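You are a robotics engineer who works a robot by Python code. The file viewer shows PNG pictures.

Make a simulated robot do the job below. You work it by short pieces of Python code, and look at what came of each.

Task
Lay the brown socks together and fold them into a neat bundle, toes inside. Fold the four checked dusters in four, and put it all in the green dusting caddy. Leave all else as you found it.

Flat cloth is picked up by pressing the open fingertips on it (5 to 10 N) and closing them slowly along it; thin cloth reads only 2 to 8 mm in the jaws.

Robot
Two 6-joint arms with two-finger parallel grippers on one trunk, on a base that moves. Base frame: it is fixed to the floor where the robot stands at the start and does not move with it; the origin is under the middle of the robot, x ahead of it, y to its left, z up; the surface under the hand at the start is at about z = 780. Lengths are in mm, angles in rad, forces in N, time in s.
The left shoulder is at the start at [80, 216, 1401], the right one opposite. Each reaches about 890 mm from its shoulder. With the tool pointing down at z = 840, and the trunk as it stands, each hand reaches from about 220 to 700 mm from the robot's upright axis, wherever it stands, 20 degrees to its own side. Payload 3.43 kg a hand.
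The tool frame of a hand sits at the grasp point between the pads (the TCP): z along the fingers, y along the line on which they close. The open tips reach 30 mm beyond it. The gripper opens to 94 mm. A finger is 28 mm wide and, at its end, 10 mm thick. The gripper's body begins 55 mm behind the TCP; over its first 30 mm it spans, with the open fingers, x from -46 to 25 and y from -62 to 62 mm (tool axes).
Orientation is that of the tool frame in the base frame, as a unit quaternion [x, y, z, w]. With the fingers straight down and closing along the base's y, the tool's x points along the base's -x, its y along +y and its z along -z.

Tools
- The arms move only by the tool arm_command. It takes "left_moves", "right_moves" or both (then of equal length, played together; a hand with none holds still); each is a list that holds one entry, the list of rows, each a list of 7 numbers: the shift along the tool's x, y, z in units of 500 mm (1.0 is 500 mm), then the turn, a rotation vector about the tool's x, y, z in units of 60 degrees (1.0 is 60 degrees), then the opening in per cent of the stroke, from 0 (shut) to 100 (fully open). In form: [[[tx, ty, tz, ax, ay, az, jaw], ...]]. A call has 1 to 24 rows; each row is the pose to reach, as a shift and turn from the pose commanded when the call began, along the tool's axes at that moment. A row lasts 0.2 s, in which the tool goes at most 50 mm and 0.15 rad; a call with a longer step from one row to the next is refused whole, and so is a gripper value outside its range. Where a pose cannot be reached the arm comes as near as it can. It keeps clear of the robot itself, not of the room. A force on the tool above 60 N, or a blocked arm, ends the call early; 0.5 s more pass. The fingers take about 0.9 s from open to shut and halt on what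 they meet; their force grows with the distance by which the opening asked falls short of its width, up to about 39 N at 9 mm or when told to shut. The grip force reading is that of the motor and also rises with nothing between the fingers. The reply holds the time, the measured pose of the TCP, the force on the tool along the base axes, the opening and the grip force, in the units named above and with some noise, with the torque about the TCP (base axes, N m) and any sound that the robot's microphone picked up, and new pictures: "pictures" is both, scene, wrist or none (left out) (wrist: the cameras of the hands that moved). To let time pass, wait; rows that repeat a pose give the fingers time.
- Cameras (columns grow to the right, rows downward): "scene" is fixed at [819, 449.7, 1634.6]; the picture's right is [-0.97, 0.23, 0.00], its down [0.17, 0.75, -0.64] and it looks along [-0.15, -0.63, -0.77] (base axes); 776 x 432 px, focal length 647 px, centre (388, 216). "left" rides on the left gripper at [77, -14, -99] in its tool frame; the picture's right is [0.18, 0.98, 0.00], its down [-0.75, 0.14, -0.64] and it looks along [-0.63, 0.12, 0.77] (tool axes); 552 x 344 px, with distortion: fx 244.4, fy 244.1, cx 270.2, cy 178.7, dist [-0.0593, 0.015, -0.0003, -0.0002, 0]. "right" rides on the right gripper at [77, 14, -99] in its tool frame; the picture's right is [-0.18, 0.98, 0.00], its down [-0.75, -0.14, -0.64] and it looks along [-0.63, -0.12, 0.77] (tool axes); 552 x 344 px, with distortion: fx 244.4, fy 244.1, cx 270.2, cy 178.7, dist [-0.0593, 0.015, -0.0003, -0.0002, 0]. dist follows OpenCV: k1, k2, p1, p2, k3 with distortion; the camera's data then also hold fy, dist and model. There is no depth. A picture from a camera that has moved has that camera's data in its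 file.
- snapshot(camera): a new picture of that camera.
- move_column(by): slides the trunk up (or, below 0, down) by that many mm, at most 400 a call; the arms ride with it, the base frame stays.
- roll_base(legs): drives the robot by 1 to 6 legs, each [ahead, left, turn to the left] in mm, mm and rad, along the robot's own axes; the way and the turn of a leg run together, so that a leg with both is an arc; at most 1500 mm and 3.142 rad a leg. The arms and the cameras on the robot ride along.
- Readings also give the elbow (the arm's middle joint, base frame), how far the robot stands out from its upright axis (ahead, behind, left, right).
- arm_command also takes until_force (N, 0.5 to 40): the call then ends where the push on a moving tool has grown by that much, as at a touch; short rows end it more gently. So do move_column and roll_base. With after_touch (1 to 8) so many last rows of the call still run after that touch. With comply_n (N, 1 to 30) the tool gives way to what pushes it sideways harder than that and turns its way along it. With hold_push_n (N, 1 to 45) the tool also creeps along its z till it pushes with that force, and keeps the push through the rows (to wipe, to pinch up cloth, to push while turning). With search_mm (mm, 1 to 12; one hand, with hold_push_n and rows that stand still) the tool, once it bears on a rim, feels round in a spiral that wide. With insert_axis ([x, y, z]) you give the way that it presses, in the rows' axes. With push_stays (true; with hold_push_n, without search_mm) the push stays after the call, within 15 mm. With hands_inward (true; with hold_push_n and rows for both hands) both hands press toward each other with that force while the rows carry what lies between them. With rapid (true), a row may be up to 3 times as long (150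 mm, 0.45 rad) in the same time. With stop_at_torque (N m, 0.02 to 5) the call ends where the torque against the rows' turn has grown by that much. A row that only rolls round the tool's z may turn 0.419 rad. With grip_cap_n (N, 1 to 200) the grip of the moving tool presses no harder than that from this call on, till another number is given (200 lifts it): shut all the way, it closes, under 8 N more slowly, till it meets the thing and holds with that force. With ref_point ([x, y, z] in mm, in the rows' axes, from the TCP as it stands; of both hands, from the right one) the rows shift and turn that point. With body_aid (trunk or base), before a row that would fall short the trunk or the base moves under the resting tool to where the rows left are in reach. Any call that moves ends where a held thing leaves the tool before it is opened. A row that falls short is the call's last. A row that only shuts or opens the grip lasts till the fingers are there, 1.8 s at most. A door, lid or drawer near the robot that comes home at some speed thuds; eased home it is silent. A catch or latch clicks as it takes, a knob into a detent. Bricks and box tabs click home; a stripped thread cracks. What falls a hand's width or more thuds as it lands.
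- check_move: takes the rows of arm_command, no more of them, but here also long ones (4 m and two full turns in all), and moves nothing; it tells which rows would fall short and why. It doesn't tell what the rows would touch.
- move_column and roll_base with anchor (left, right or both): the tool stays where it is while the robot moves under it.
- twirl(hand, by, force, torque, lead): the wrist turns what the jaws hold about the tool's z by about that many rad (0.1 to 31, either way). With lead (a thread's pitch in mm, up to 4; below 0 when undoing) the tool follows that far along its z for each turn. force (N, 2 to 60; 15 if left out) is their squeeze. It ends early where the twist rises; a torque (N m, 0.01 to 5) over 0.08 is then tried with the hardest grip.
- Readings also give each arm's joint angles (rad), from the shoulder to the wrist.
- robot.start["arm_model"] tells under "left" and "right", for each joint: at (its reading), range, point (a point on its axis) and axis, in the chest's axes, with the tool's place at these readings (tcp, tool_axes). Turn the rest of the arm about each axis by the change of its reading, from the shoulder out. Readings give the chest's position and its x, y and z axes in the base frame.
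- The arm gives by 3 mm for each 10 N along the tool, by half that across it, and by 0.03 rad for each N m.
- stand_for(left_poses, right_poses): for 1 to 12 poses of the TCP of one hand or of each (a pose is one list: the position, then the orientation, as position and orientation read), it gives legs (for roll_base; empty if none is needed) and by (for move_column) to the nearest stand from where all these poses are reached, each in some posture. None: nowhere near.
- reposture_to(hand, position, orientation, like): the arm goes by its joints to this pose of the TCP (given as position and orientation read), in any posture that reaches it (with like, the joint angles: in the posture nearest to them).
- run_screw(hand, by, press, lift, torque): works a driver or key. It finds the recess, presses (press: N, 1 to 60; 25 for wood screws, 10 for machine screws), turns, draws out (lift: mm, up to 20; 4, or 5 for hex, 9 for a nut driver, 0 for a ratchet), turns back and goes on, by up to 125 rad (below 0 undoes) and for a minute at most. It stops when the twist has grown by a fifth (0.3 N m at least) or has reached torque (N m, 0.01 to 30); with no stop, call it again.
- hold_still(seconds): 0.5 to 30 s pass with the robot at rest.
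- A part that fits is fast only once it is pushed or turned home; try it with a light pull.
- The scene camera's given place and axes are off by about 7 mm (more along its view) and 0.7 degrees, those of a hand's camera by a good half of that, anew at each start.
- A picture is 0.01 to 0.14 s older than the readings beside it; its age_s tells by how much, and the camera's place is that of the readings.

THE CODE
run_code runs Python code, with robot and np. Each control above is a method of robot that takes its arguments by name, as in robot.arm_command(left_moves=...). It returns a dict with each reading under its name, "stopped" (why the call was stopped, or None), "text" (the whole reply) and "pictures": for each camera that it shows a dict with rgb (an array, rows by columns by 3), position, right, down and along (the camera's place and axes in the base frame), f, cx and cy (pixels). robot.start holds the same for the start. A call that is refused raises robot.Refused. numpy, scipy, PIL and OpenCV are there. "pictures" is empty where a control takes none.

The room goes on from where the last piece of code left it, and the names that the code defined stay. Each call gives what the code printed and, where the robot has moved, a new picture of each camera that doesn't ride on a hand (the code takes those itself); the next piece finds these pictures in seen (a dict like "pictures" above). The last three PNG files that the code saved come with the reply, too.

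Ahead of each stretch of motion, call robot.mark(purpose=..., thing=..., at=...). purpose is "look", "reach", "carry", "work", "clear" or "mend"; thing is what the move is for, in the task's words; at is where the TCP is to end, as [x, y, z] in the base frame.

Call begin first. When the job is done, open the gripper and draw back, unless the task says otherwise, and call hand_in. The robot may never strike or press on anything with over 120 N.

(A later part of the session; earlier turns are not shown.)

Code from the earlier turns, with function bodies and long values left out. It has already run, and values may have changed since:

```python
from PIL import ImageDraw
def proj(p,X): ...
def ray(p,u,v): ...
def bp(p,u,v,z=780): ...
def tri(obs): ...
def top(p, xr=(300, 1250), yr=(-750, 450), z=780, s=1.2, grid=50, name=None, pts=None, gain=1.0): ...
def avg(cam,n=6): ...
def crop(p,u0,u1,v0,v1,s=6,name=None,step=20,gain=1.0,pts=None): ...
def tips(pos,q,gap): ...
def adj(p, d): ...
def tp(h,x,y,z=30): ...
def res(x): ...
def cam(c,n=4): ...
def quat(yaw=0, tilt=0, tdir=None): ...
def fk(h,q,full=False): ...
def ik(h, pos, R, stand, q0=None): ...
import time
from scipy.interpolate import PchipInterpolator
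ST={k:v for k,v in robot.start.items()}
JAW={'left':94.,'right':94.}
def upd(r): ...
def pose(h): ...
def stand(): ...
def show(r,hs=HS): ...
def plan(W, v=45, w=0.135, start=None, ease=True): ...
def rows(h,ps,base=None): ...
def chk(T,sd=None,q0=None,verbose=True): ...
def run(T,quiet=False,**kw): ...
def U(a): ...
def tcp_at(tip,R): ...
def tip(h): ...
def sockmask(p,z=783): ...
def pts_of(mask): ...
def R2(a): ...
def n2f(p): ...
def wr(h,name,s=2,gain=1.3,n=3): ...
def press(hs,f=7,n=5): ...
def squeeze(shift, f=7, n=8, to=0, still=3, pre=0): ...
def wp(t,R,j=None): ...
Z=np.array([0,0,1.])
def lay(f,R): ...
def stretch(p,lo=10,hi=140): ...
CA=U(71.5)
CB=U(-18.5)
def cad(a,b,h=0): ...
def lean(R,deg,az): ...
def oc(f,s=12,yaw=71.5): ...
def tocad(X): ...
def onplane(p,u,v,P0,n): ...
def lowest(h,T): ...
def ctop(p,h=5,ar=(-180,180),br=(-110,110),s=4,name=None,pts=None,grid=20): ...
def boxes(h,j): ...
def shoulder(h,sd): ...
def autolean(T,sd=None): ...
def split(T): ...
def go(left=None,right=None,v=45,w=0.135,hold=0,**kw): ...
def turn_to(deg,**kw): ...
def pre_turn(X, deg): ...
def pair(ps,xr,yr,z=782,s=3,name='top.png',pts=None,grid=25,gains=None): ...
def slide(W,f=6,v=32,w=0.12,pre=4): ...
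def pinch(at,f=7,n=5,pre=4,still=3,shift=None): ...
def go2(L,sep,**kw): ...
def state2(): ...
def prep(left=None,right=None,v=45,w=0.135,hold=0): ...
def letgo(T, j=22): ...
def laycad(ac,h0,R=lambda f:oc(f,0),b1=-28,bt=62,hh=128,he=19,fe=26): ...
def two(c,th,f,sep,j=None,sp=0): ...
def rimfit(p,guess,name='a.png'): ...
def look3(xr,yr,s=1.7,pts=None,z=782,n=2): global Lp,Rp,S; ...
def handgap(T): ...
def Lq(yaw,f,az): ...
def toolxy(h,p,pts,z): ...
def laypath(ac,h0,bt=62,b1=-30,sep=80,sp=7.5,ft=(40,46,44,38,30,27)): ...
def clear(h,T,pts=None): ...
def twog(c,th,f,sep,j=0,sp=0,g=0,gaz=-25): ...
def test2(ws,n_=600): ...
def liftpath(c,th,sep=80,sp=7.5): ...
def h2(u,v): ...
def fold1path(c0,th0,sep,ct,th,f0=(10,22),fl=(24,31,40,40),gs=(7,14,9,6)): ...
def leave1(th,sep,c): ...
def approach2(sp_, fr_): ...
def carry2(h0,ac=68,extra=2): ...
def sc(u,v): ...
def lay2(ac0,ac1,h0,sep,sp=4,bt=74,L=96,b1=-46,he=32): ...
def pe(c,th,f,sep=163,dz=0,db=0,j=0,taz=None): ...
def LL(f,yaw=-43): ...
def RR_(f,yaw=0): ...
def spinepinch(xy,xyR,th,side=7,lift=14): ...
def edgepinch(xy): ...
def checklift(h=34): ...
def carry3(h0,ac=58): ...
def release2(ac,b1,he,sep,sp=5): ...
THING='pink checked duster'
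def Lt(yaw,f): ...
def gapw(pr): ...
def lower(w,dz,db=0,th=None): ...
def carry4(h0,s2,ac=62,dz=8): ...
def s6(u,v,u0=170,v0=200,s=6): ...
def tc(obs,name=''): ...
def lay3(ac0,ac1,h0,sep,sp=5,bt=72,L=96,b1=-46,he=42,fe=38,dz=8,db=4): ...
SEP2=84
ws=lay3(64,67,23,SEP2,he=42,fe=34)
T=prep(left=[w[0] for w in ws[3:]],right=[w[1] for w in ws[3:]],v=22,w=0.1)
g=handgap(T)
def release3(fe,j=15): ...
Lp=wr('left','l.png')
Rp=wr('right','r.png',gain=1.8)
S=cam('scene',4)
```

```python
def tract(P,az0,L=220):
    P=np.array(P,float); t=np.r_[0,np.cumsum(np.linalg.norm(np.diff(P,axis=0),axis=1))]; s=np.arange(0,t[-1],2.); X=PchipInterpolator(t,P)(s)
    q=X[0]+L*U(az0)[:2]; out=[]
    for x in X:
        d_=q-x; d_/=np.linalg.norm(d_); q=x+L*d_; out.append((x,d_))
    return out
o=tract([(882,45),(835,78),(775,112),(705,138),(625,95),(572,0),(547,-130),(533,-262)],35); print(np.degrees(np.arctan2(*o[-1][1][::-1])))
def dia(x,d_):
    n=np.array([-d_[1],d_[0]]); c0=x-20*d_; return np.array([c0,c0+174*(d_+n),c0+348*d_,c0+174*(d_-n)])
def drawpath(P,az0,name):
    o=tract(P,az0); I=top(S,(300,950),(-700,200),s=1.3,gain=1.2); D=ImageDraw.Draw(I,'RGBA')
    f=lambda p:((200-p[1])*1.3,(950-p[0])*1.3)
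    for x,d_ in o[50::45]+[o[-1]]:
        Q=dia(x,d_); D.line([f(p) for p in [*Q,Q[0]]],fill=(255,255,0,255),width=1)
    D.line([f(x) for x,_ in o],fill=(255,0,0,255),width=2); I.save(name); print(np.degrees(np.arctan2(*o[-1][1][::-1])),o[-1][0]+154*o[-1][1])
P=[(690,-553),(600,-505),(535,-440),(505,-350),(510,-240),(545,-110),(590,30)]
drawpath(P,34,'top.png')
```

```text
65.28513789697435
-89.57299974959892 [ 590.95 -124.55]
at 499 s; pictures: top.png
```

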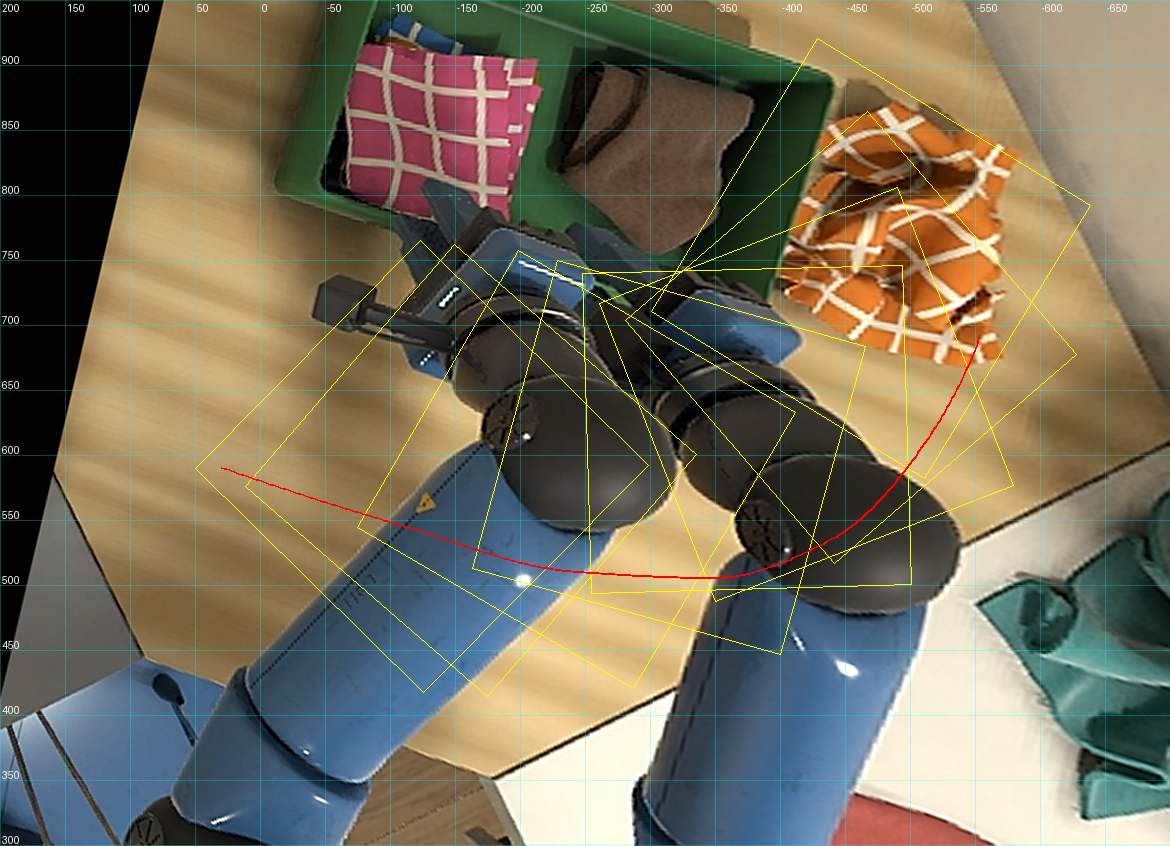

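```python
THING='orange checked duster'
P=[(690,-553),(595,-507),(515,-442),(472,-345),(476,-230),(518,-100),(562,22)]
drawpath(P,34,'top.png')
q0=np.array(ST['right_joint angles'])
for tl_ in (0,6,10,15,20):
    w=wp((690,-553,783),lean(quat(70),tl_,-35),4); e,q,el=ik('right',w[0],w[1],stand(),q0); print(tl_,round(e,1),q.round(2),el.round())
def wallgap(h,T):
    n=np.array([0.43,-0.903,0]); best=1e9
    for p,R,j in T:
        for k,(lo,hi) in boxes(h,j).items():
            g=np.stack(np.meshgrid(*[[lo[a],hi[a]] for a in range(3)]),-1).reshape(-1,3)
            best=min(best,(-(R.apply(g)+p-[605,-700,0])@n).min())
    return round(best,1)
print(wallgap('right',[wp((690,-553,783),lean(quat(70),15,-35),4)]))
```

```text
-90.29446417404576 [ 561.17 -132.1 ]
0 33.8 [ 0.36  1.08  0.    0.22 -0.   -1.19 -1.79] [ 401. -369. 1147.]
6 17.8 [ 0.35  1.07  0.    0.22 -0.01 -1.13 -1.79] [ 400. -368. 1144.]
10 7.4 [ 0.35  1.06  0.    0.22 -0.01 -1.08 -1.78] [ 400. -367. 1142.]
15 0.0 [ 0.35  0.92  0.    0.5  -0.01 -1.16 -1.78] [ 379. -354. 1094.]
20 0.0 [ 0.35  0.79  0.    0.73 -0.02 -1.17 -1.78] [ 357. -339. 1057.]
43.1
at 499 s; pictures: top.png
```

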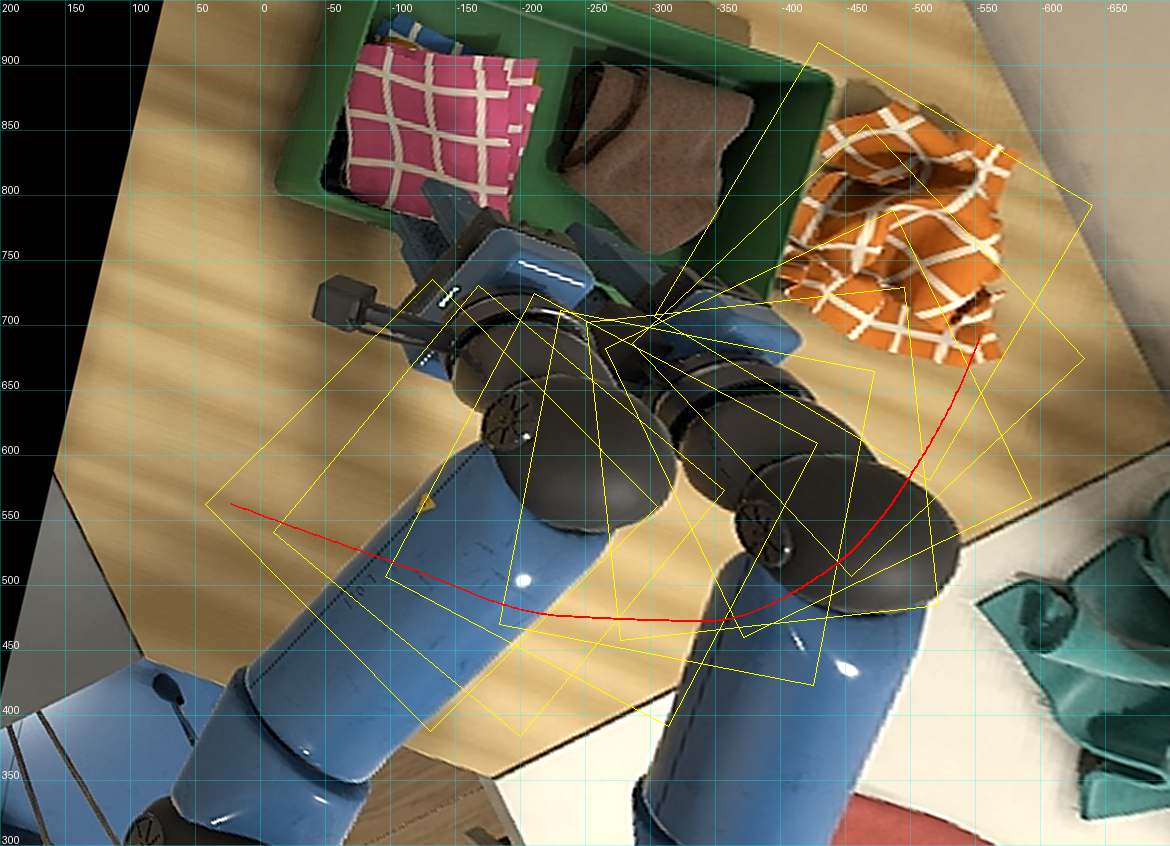

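```python
def segd(a0,a1,b0,b1):
    t=np.linspace(0,1,30)[:,None]; A=a0+(a1-a0)*t; B=b0+(b1-b0)*t
    return np.linalg.norm(A[:,None]-B[None],axis=2).min()
def armgap(l,r_):
    E={}
    for h,w in (('left',l),('right',r_)):
        e,q,el=ik(h,w[0],w[1],stand(),np.array(ST[h+'_joint angles'])); E[h]=(el,w[0]+w[1].apply([0,0,-250]),w[0],e)
    a,b=E['left'],E['right']
    return round(min(segd(a[i],a[i+1],b[k],b[k+1]) for i in (0,1) for k in (0,1))),round(a[3],1),round(b[3],1)
endR=wp((562,22,783),quat(-15),4)
for t in [(740,90,870),(720,120,865),(700,150,860),(720,160,860)]:
    for tl_ in (8,20):
        l=wp(t,lean(quat(-120),tl_,-18),36); print(t,tl_,armgap(l,endR),handgap({'left':[l],'right':[endR]}))
print(armgap(wp((698,-100,795),quat(-161),42),wp((519,-160,795),quat(18),42)))
```

```text
(740, 90, 870) 8 (116, np.float64(0.0), np.float64(0.0)) (48.2, 'wrist', 0)
(740, 90, 870) 20 (120, np.float64(0.0), np.float64(0.0)) (27.5, 'wrist', 0)
(720, 120, 865) 8 (135, np.float64(0.0), np.float64(0.0)) (53.0, 'wrist', 0)
(720, 120, 865) 20 (142, np.float64(0.0), np.float64(0.0)) (43.4, 'wrist', 0)
(700, 150, 860) 8 (156, np.float64(0.0), np.float64(0.0)) (66.0, 'back', 0)
(700, 150, 860) 20 (165, np.float64(0.0), np.float64(0.0)) (59.4, 'wrist', 0)
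(720, 160, 860) 8 (165, np.float64(0.0), np.float64(0.0)) (86.9, 'back', 0)
(720, 160, 860) 20 (175, np.float64(0.0), np.float64(0.0)) (77.9, 'wrist', 0)
(150, np.float64(0.0), np.float64(0.5))
at 499 s; pictures: none, as the robot has not moved
```

```python
T=prep(left=[wp((765,-10,900),lean(quat(-112),26,-18),24),wp((730,90,880),lean(quat(-118),17,-18),32),wp((705,150,860),lean(quat(-120),12,-18),36)],
       right=[wp((722,-300,900),lean(quat(71),27,-25),12),wp((700,-480,862),lean(quat(70),21,-33),5),wp((696,-548,812),lean(quat(70),19,-35),4)],v=[45,45,32])
print(handgap(T),wallgap('right',T['right']))
robot.mark(purpose='reach',thing=THING,at=list(map(float,T['right'][-1][0])))
r=run(T); time.sleep(0.4)
Rp=wr('right','r.png',gain=1.3)
S=cam('scene',3)
pair([S,Rp],(640,780),(-600,-480),z=783,s=5,pts=[tip('right')],gains=[1.2,1.2])
```

```text
left 12 rows; worst ik 0.0 at 9 last 0.0 min elbow z 960 max dq 0.07 end q [ 0.06  0.37  0.    1.74  0.04 -1.9  -1.93]
right 12 rows; worst ik 0.0 at 10 last 0.0 min elbow z 989 max dq 0.15 end q [ 0.34  0.8   0.    0.8  -0.02 -1.27 -1.77]
   left rim (44.1, 'fing', 0) low (916.8, 'carr', 11)
   right rim (41.7, 'fing', 0) low (866.0, 'carr', 11)
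(46.0, 'back', 0) 52.2
t 502.0 stopped: None chest [  83.6   39.3  -12.1 1285.2]
  left [699.0, 151.7, 890.3] F [0.4, -1.9, -0.4] gap 37.1 gf 0.1 q [0.058, 0.367, 0.0, 1.742, 0.03, -1.899, -1.934] el [369.0, 208.0, 960.0]
  right [688.7, -542.2, 840.2] F [1.2, 1.0, 0.0] gap 4.1 gf 0.1 q [0.339, 0.808, 0.0, 0.794, -0.017, -1.271, -1.77] el [362.0, -338.0, 1062.0]
  | left joints allow a turn about the tool's z of: [1.047, -4.887] | right joints allow a turn about the tool's z of: [4.712, -1.222]
at 502 s; pictures: scene, r.png, top.png
```

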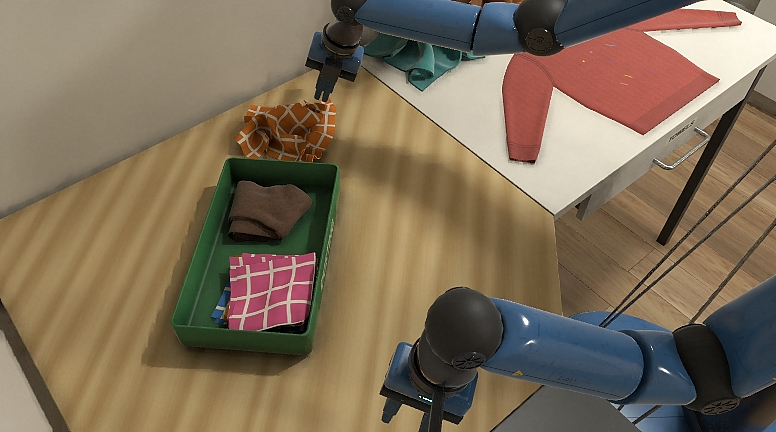

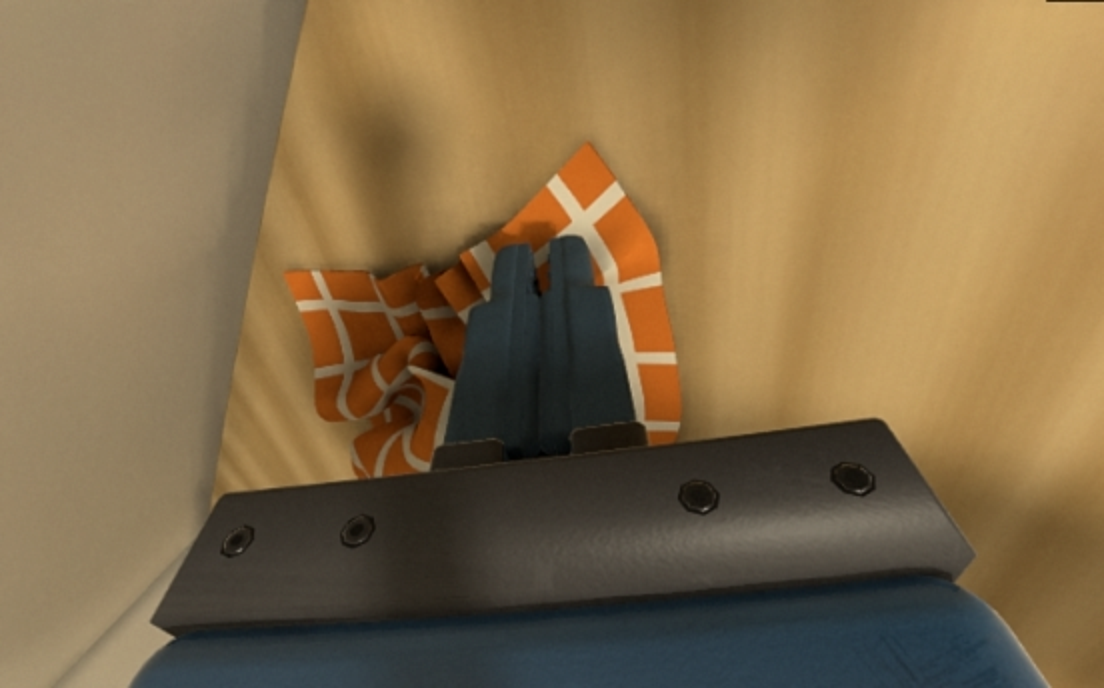

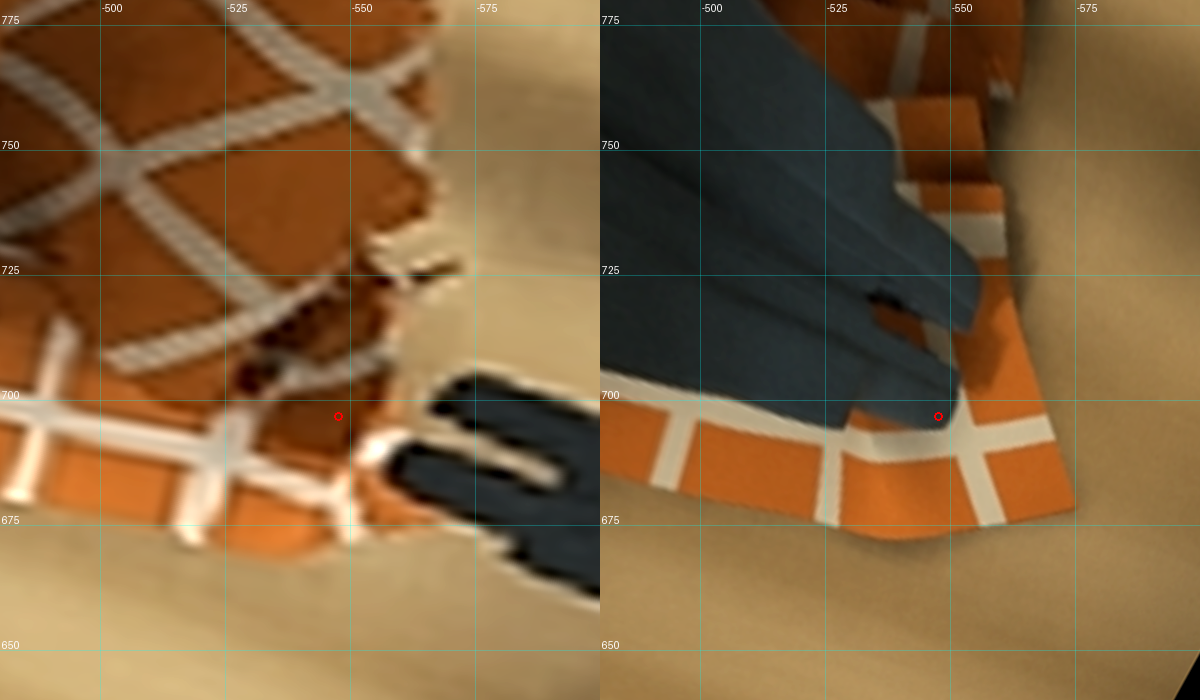

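```python
w0=wp((699,-556,791),lean(quat(70),19,-35),4)
Wd=[wp((650,-535,784.5),lean(quat(69),14,-35),4),wp((595,-507,783.5),lean(quat(67),7,-35),4),wp((525,-442,783),lean(quat(57),3,-30),4),wp((486,-345,783),lean(quat(38),4,-25),4),
    wp((488,-230,783),lean(quat(16),4,-10),4),wp((522,-100,783),lean(quat(-6),2,5),4),wp((564,22,783),lean(quat(-20),0,20),4)]
T=plan({'right':Wd},34,0.12,start={'right':w0}); print(len(T['right']))
chk(T); print(clear('right',T['right']),wallgap('right',T['right']),handgap({'left':[(*pose('left'),36)]*len(T['right']),'right':T['right']}))
q=np.array(ST['right_joint angles'])
for p_,R_,j in T['right']:
    e,q,el=ik('right',p_,R_,stand(),q); print(p_.round(),round(e,1),q.round(2))
print(robot.check_move(right_moves=[rows('right',[w0]+T['right'])])['text'][:300])
```

```text
22
right 22 rows; worst ik 0.0 at 21 last 0.0 min elbow z 925 max dq 0.2 end q [-0.65  0.41  0.    1.43  0.   -1.84  0.79]
(169.1, 'back', 6) 55.7 (65.9, 'back', 21)
[ 673. -543.  816.] 0.0 [ 0.35  0.79  0.    0.76 -0.01 -1.25 -1.78]
[ 643. -530.  814.] 0.0 [ 0.36  0.69  0.    0.94 -0.01 -1.39 -1.78]
[ 613. -517.  813.] 0.0 [ 0.37  0.62  0.    1.08 -0.01 -1.52 -1.77]
[ 585. -500.  813.] 0.0 [ 0.38  0.55  0.    1.21 -0.   -1.64 -1.74]
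[ 559. -480.  813.] 0.0 [ 0.37  0.46  0.    1.35 -0.   -1.72 -1.68]
[ 536. -457.  813.] 0.0 [ 0.36  0.38  0.    1.48 -0.   -1.79 -1.6 ]
[ 517. -430.  813.] 0.0 [ 0.33  0.3   0.    1.59  0.   -1.84 -1.5 ]
[ 501. -402.  813.] 0.0 [ 0.3   0.23  0.    1.71  0.   -1.87 -1.36]
[ 488. -372.  813.] 0.0 [ 0.25  0.16  0.    1.8   0.   -1.89 -1.21]
[ 484. -339.  813.] 0.0 [ 0.18  0.11  0.    1.86 -0.   -1.9  -1.04]
[ 484. -306.  813.] 0.0 [ 0.1   0.08  0.    1.89 -0.   -1.9  -0.85]
[ 485. -274.  813.] 0.0 [ 0.02  0.06  0.    1.92 -0.   -1.91 -0.65]
[ 486. -241.  813.] 0.0 [-0.07  0.04  0.    1.94 -0.   -1.91 -0.46]
[ 488. -208.  813.] 0.0 [-0.16  0.04  0.    1.94 -0.01 -1.92 -0.27]
[ 495. -176.  813.] 0.0 [-0.25  0.07  0.    1.91 -0.01 -1.92 -0.09]
[ 506. -145.  813.] 0.0 [-0.33  0.11  0.    1.86 -0.01 -1.92  0.08]
[ 516. -114.  813.] 0.0 [-0.4   0.15  0.    1.81 -0.01 -1.92  0.25]
[526. -83. 813.] 0.0 [-0.46  0.2   0.    1.74 -0.01 -1.91  0.39]
[537. -52. 813.] 0.0 [-0.53  0.25  0.    1.67 -0.01 -1.9   0.52]
[548. -21. 813.] 0.0 [-0.58  0.31  0.    1.58 -0.   -1.88  0.63]
[559.  10. 813.] 0.0 [-0.63  0.38  0.    1.48 -0.   -1.86  0.75]
[564.  22. 813.] 0.0 [-0.65  0.41  0.    1.43  0.   -1.84  0.79]
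every row is in reach
at 502 s; pictures: scene
```

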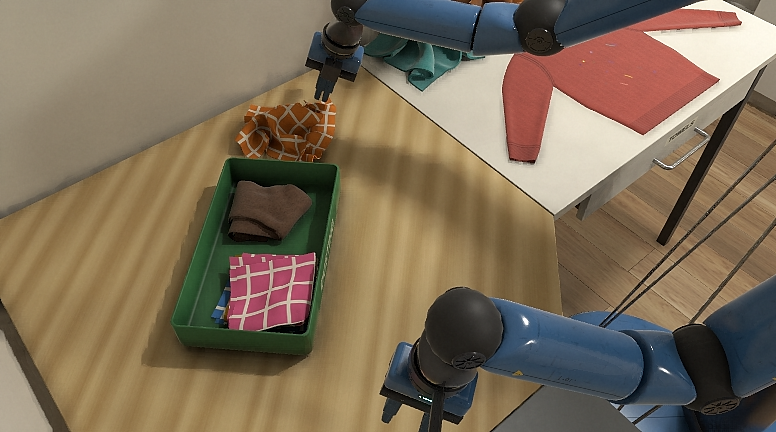

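```python
w0=wp((699,-556,789),lean(quat(70),19,-35),4)
robot.mark(purpose='reach',thing=THING,at=list(map(float,w0[0])))
go(right=[w0],v=18)
robot.mark(purpose='work',thing=THING,at=[564,22,812])
r=slide({'right':[(p+3.2*Z,R,j) for p,R,j in Wd[:4]]},v=32,pre=3)
time.sleep(0.4)
S=cam('scene',3); top(S,(350,950),(-700,-100),s=1.8,name='top.png',gain=1.2)
Rp=wr('right','r.png',gain=1.3)
```

```text
right 3 rows; worst ik 0.0 at 1 last 0.0 min elbow z 1066 max dq 0.09 end q [ 0.35  0.86  0.    0.61 -0.02 -1.14 -1.77]
   right rim (173.1, 'back', 0) low (843.0, 'carr', 2)
t 503.0 stopped: None chest [  83.6   39.3  -12.1 1285.2]
  right [690.1, -550.9, 817.5] F [0.8, 0.4, 1.6] gap 4.1 gf 0.0 q [0.349, 0.86, 0.0, 0.621, -0.016, -1.15, -1.778] el [370.0, -347.0, 1077.0]
  | right joints allow a turn about the tool's z of: [4.712, -1.222]
right 14 rows; worst ik 0.0 at 3 last 0.0 min elbow z 930 max dq 0.18 end q [ 0.19  0.12  0.    1.86 -0.   -1.91 -1.06]
t 506.3 stopped: None chest [  82.7   39.9  -12.1 1285.3]
  right [488.9, -346.3, 812.1] F [0.4, -2.6, 15.0] gap 3.7 gf 0.0 q [0.182, 0.127, 0.0, 1.831, -0.019, -1.89, -1.063] el [193.0, -220.0, 931.0]
  | right joints allow a turn about the tool's z of: [4.014, -1.92]
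at 506 s; pictures: scene, top.png, r.png
```

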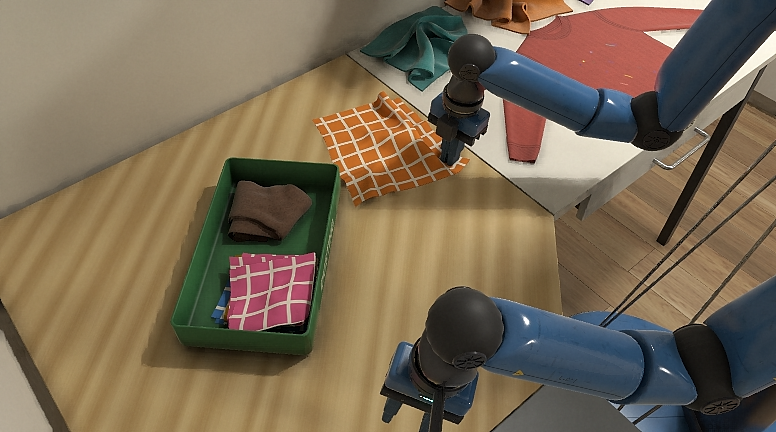

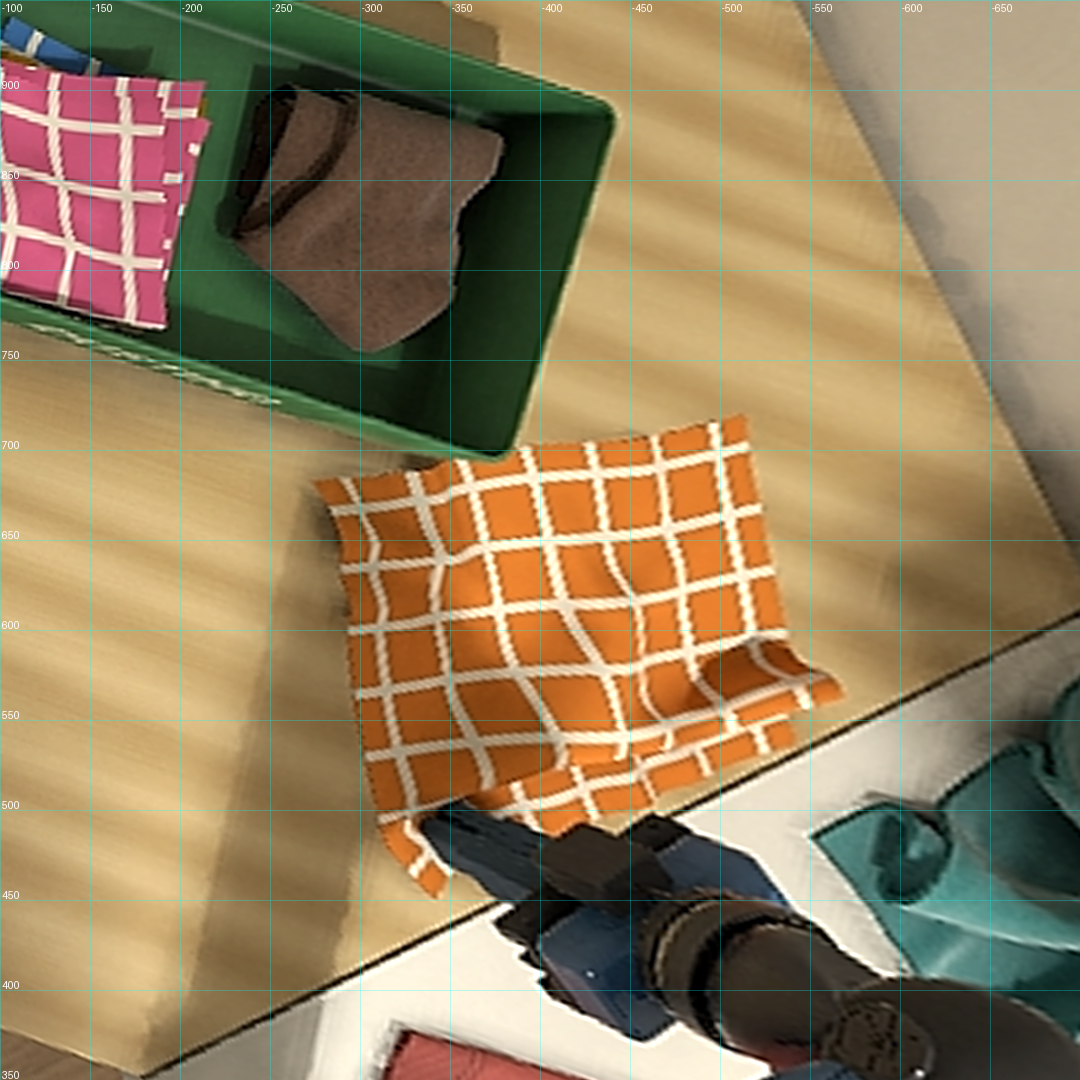

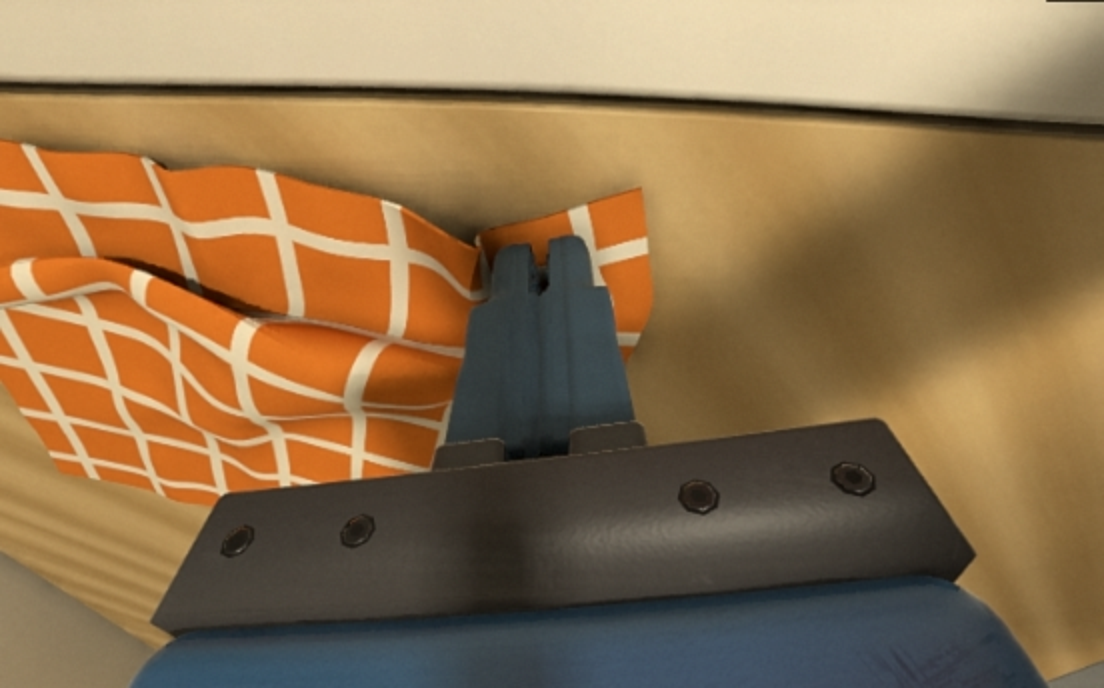

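```python
z0=tip('right')[2]+1.0; print(z0)
Wd=[wp((486,-290,z0),lean(quat(18),4,-20),4),wp((488,-225,z0),lean(quat(-2),4,-10),4),wp((520,-100,z0),lean(quat(-28),2,5),4),wp((562,22,z0),lean(quat(-44),0,20),4)]
T=plan({'right':Wd},30,0.12); g=handgap({'left':[(*pose('left'),36)]*len(T['right']),'right':T['right']}); print(g); assert g[0]>10
print(robot.check_move(right_moves=[rows('right',T['right'])])['text'][:300])
r=slide({'right':Wd},v=30,pre=0)
time.sleep(0.4)
S=cam('scene',3); top(S,(350,850),(-400,150),s=2,name='top.png',gain=1.2)
Rp=wr('right','r.png',gain=1.3)
```

```text
783.1804607241465
(67.0, 'wrist', 15)
every row is in reach
right 16 rows; worst ik 0.0 at 15 last 0.0 min elbow z 925 max dq 0.19 end q [-0.65  0.41  0.    1.44  0.   -1.85  1.21]
t 509.9 stopped: None chest [  83.    39.3  -12.1 1285.2]
  right [562.3, 23.5, 811.5] F [-0.9, -1.4, 7.4] gap 4.1 gf 0.1 q [-0.651, 0.405, 0.0, 1.438, 0.005, -1.838, 1.215] el [276.0, -113.0, 967.0]
  | right joints allow a turn about the tool's z of: [1.745, -4.189]
at 510 s; pictures: scene, top.png, r.png
```

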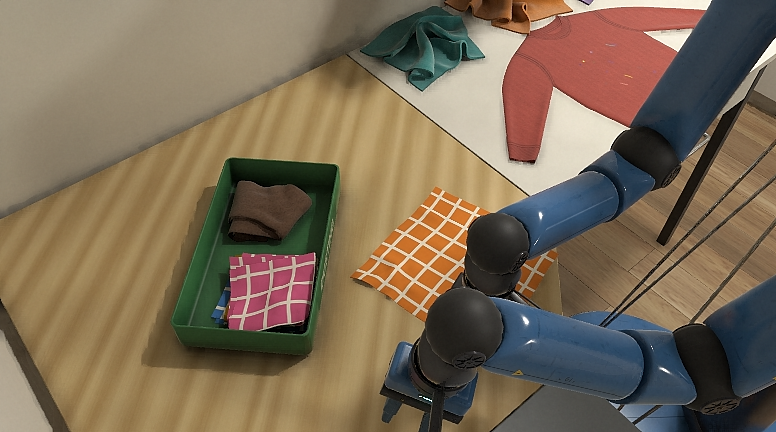

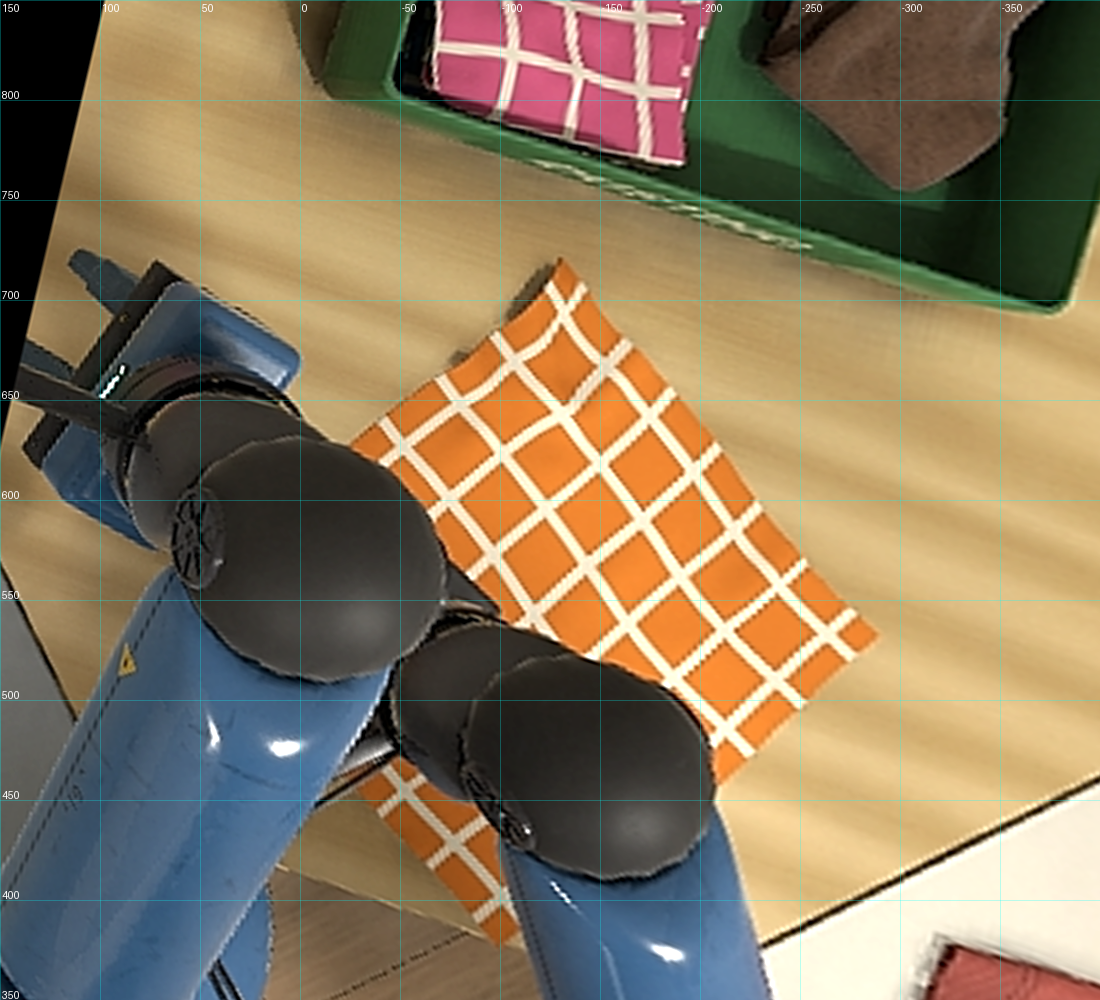

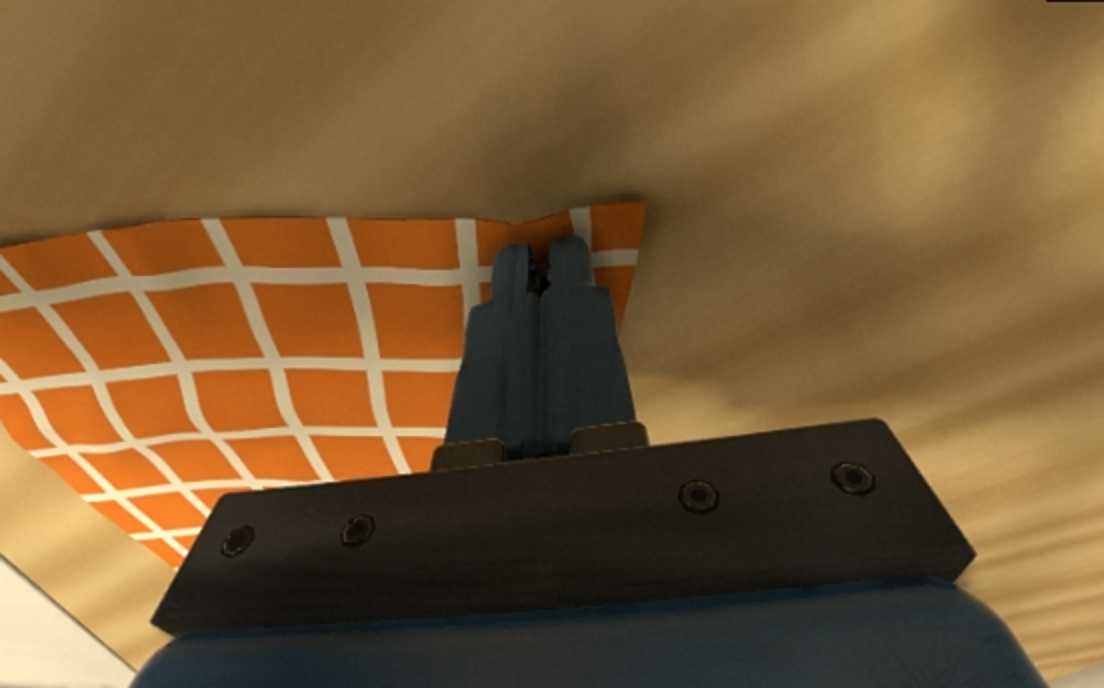

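```python
A_=np.array([640,-42,780.]);B_=np.array([453,-196,780.])
c=(A_+B_)/2; L_=np.linalg.norm(A_-B_); th=np.degrees(np.arctan2(*(A_-B_)[[1,0]]))-90; sep=L_-54
print(c,th,sep)
wl,wr_=two(c+16*Z,th,0,sep,42)
wr_=wp(c-sep/2*U(th+90)+17*Z,lean(quat(th+90),5,-2),42)
tr=tip('right')
T=prep(right=[wp(tr+[-3,-8,26],lean(quat(-37),3,10),12),wp((515,-95,830),lean(quat(5),7,5),36),wr_],
       left=[wp((703,145,860),lean(quat(-121),12,-18),38),wp((665,45,840),lean(quat(-131),6,-18),42),wl],v=[25,45,35],w=0.145)
g=handgap(T); print(g,len(T['left']),[armgap(T['left'][i],T['right'][i])[0] for i in range(0,len(T['left']),2)]); assert g[0]>10
robot.mark(purpose='reach',thing=THING,at=list(map(float,wr_[0])))
run(T); time.sleep(0.3)
Lp=wr('left','l.png'); Rp=wr('right','r.png',gain=1.4)
for h,p in (('left',Lp),('right',Rp)): print(h,tip(h))
pair([Lp,Rp],(420,680),(-230,-10),s=3,pts=[tip('left'),tip('right')],gains=[1.1,1.5])
```

```text
[ 546.5 -119.   780. ] -50.52754015165617 188.24987100099764
right extra tilt [0. 0. 0. 0. 0. 0. 0. 2. 2. 0. 0. 0.]
left 12 rows; worst ik 0.0 at 2 last 0.0 min elbow z 960 max dq 0.07 end q [-0.41  0.45  0.    1.41  0.   -1.86 -1.84]
right 12 rows; worst ik 0.1 at 6 last 0.0 min elbow z 923 max dq 0.19 end q [-0.24 -0.    0.    2.03 -0.01 -1.94 -0.66]
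   left rim (99.5, 'body', 11) low (864.0, 'carr', 11)
   right rim (192.9, 'back', 0) low (860.6, 'carr', 11)
(72.5, 'wrist', 0) 12 [159, 171, 186, 198, 203, 193]
t 512.8 stopped: None chest [  83.7   39.5  -12.1 1285.2]
  left [619.3, -59.3, 826.2] F [-0.1, -0.4, 0.2] gap 42.8 gf 0.1 q [-0.405, 0.452, 0.0, 1.412, 0.005, -1.866, -1.831] el [363.0, 123.0, 975.0]
  right [470.5, -179.3, 824.9] F [0.2, -0.7, -1.3] gap 41.5 gf 0.1 q [-0.237, -0.005, 0.0, 2.033, -0.005, -1.941, -0.667] el [151.0, -187.0, 923.0]
  | left joints allow a turn about the tool's z of: [1.047, -4.712] | right joints allow a turn about the tool's z of: [3.665, -2.269]
left [619.15 -59.42 796.2 ]
right [ 473.06 -179.33  795.01]
at 513 s; pictures: scene, l.png, r.png, top.png
```

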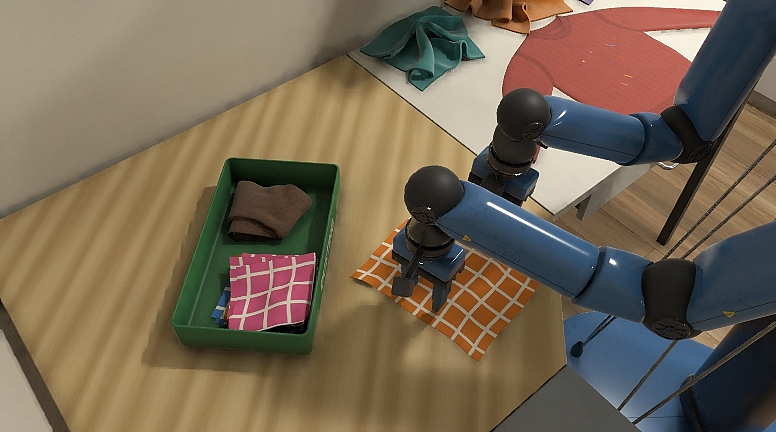

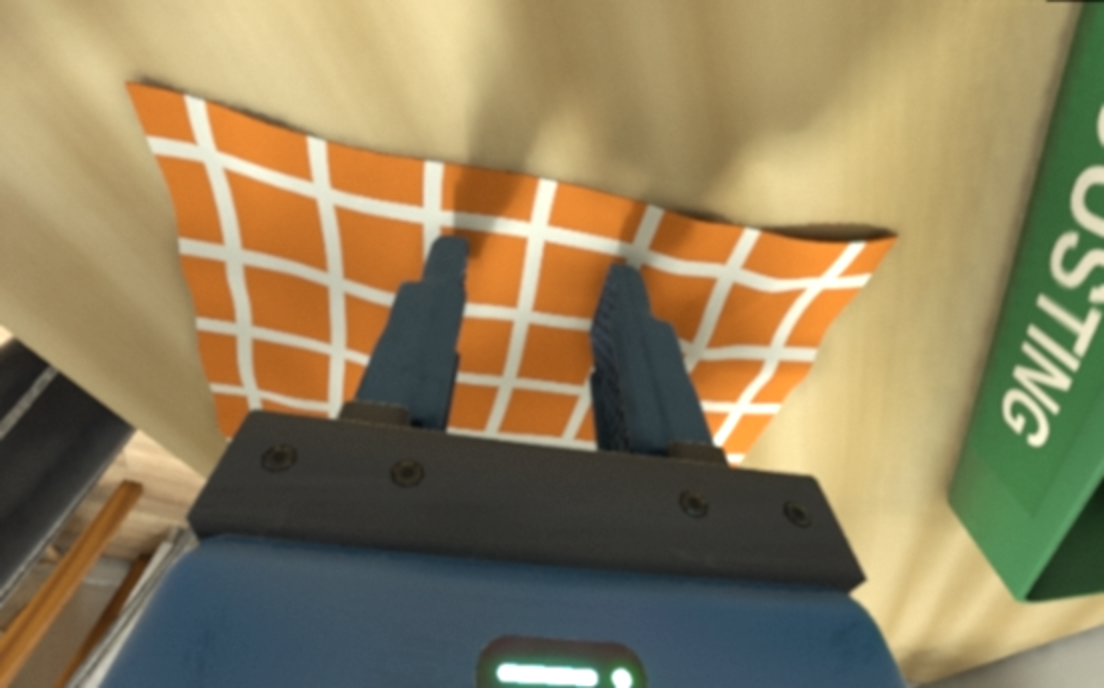

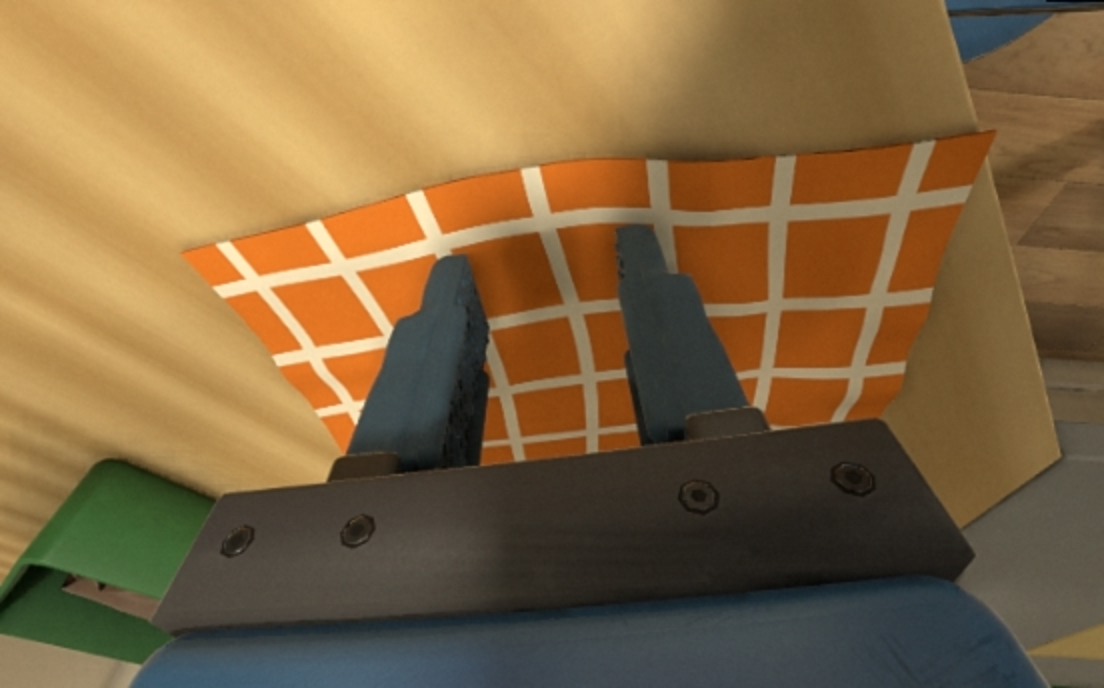

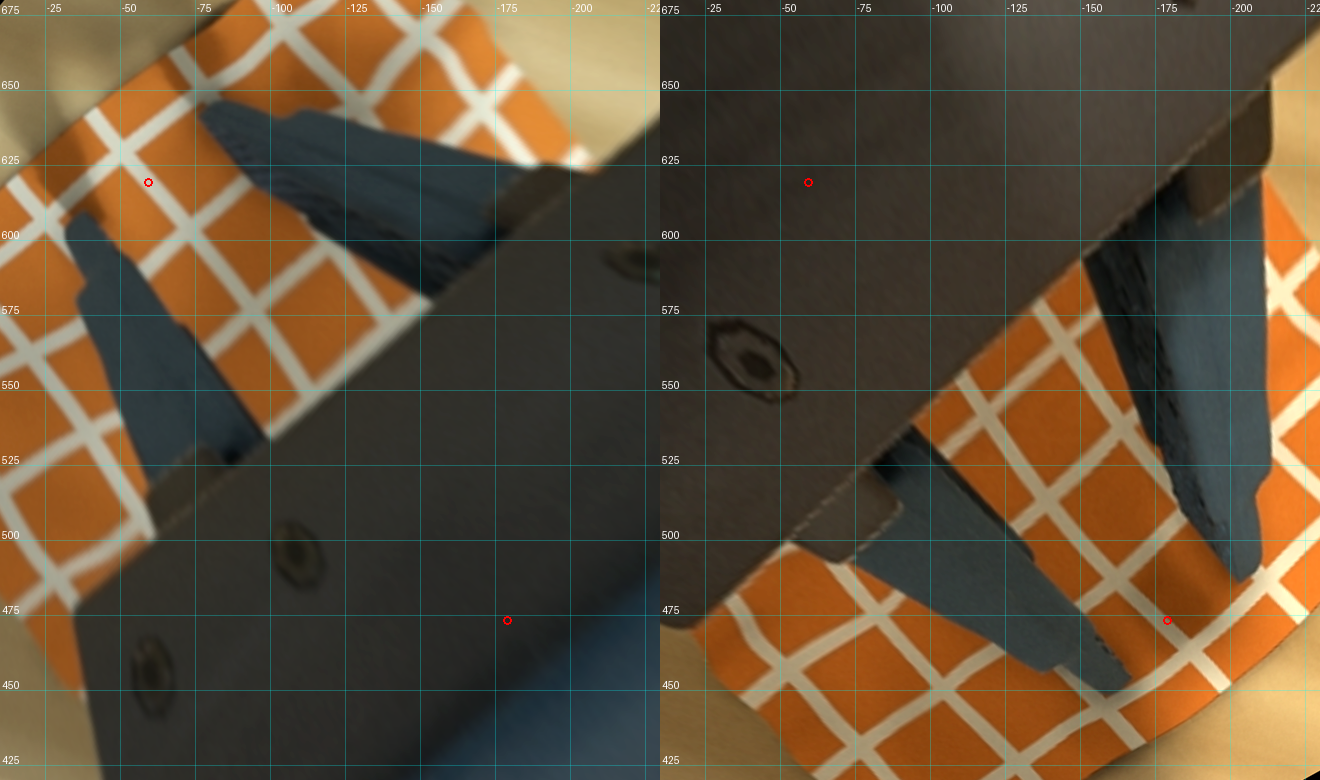

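```python
RR=lean(quat(th+90),5,th+90); XL=np.array([620.3,-58.4,815.]); XR=tcp_at([472.3,-180,785.5],RR)
print(ik('right',XR-3*Z,RR,stand(),np.array(ST['right_joint angles']))[:2])
robot.mark(purpose='work',thing=THING,at=[620,-58,812])
A={}
for h,X,R in (('left',XL,pose('left')[1]),('right',XR,RR)):
    ps=[(X+4*Z,R,42)]+[(X,R,42)]*4+[(X,R,42*(1-i/5)) for i in range(1,6)]+[(X,R,0)]*3
    A[h+'_moves']=[rows(h,ps)]; JAW[h]=0
r=upd(robot.arm_command(**A,hold_push_n=7)); show(r)
time.sleep(0.4)
Lp=wr('left','l.png'); Rp=wr('right','r.png',gain=1.4)
c,th,sep=state2(); print(c,th,sep)
```

```text
(np.float64(1.302446348448666e-13), array([-0.2 , -0.01,  0.  ,  1.99,  0.06, -1.92, -0.68]))
t 521.9 stopped: None chest [  81.9   39.9  -12.1 1285.4]
  left [620.1, -58.5, 811.4] F [-0.6, 0.6, 8.7] gap 2.4 gf 16.1 q [-0.405, 0.447, 0.0, 1.37, 0.0, -1.815, -1.831] el [362.0, 124.0, 975.0]
  right [470.7, -180.8, 812.5] F [-2.4, 0.2, 6.3] gap 2.4 gf 20.8 q [-0.199, -0.005, 0.0, 1.988, 0.056, -1.916, -0.679] el [152.0, -189.0, 923.0]
  | left joints allow a turn about the tool's z of: [1.047, -4.712] | right joints allow a turn about the tool's z of: [3.665, -2.269]
[ 546.49 -118.88  782.01] -50.68602547834202 190.48049896914142
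at 522 s; pictures: scene, l.png, r.png
```

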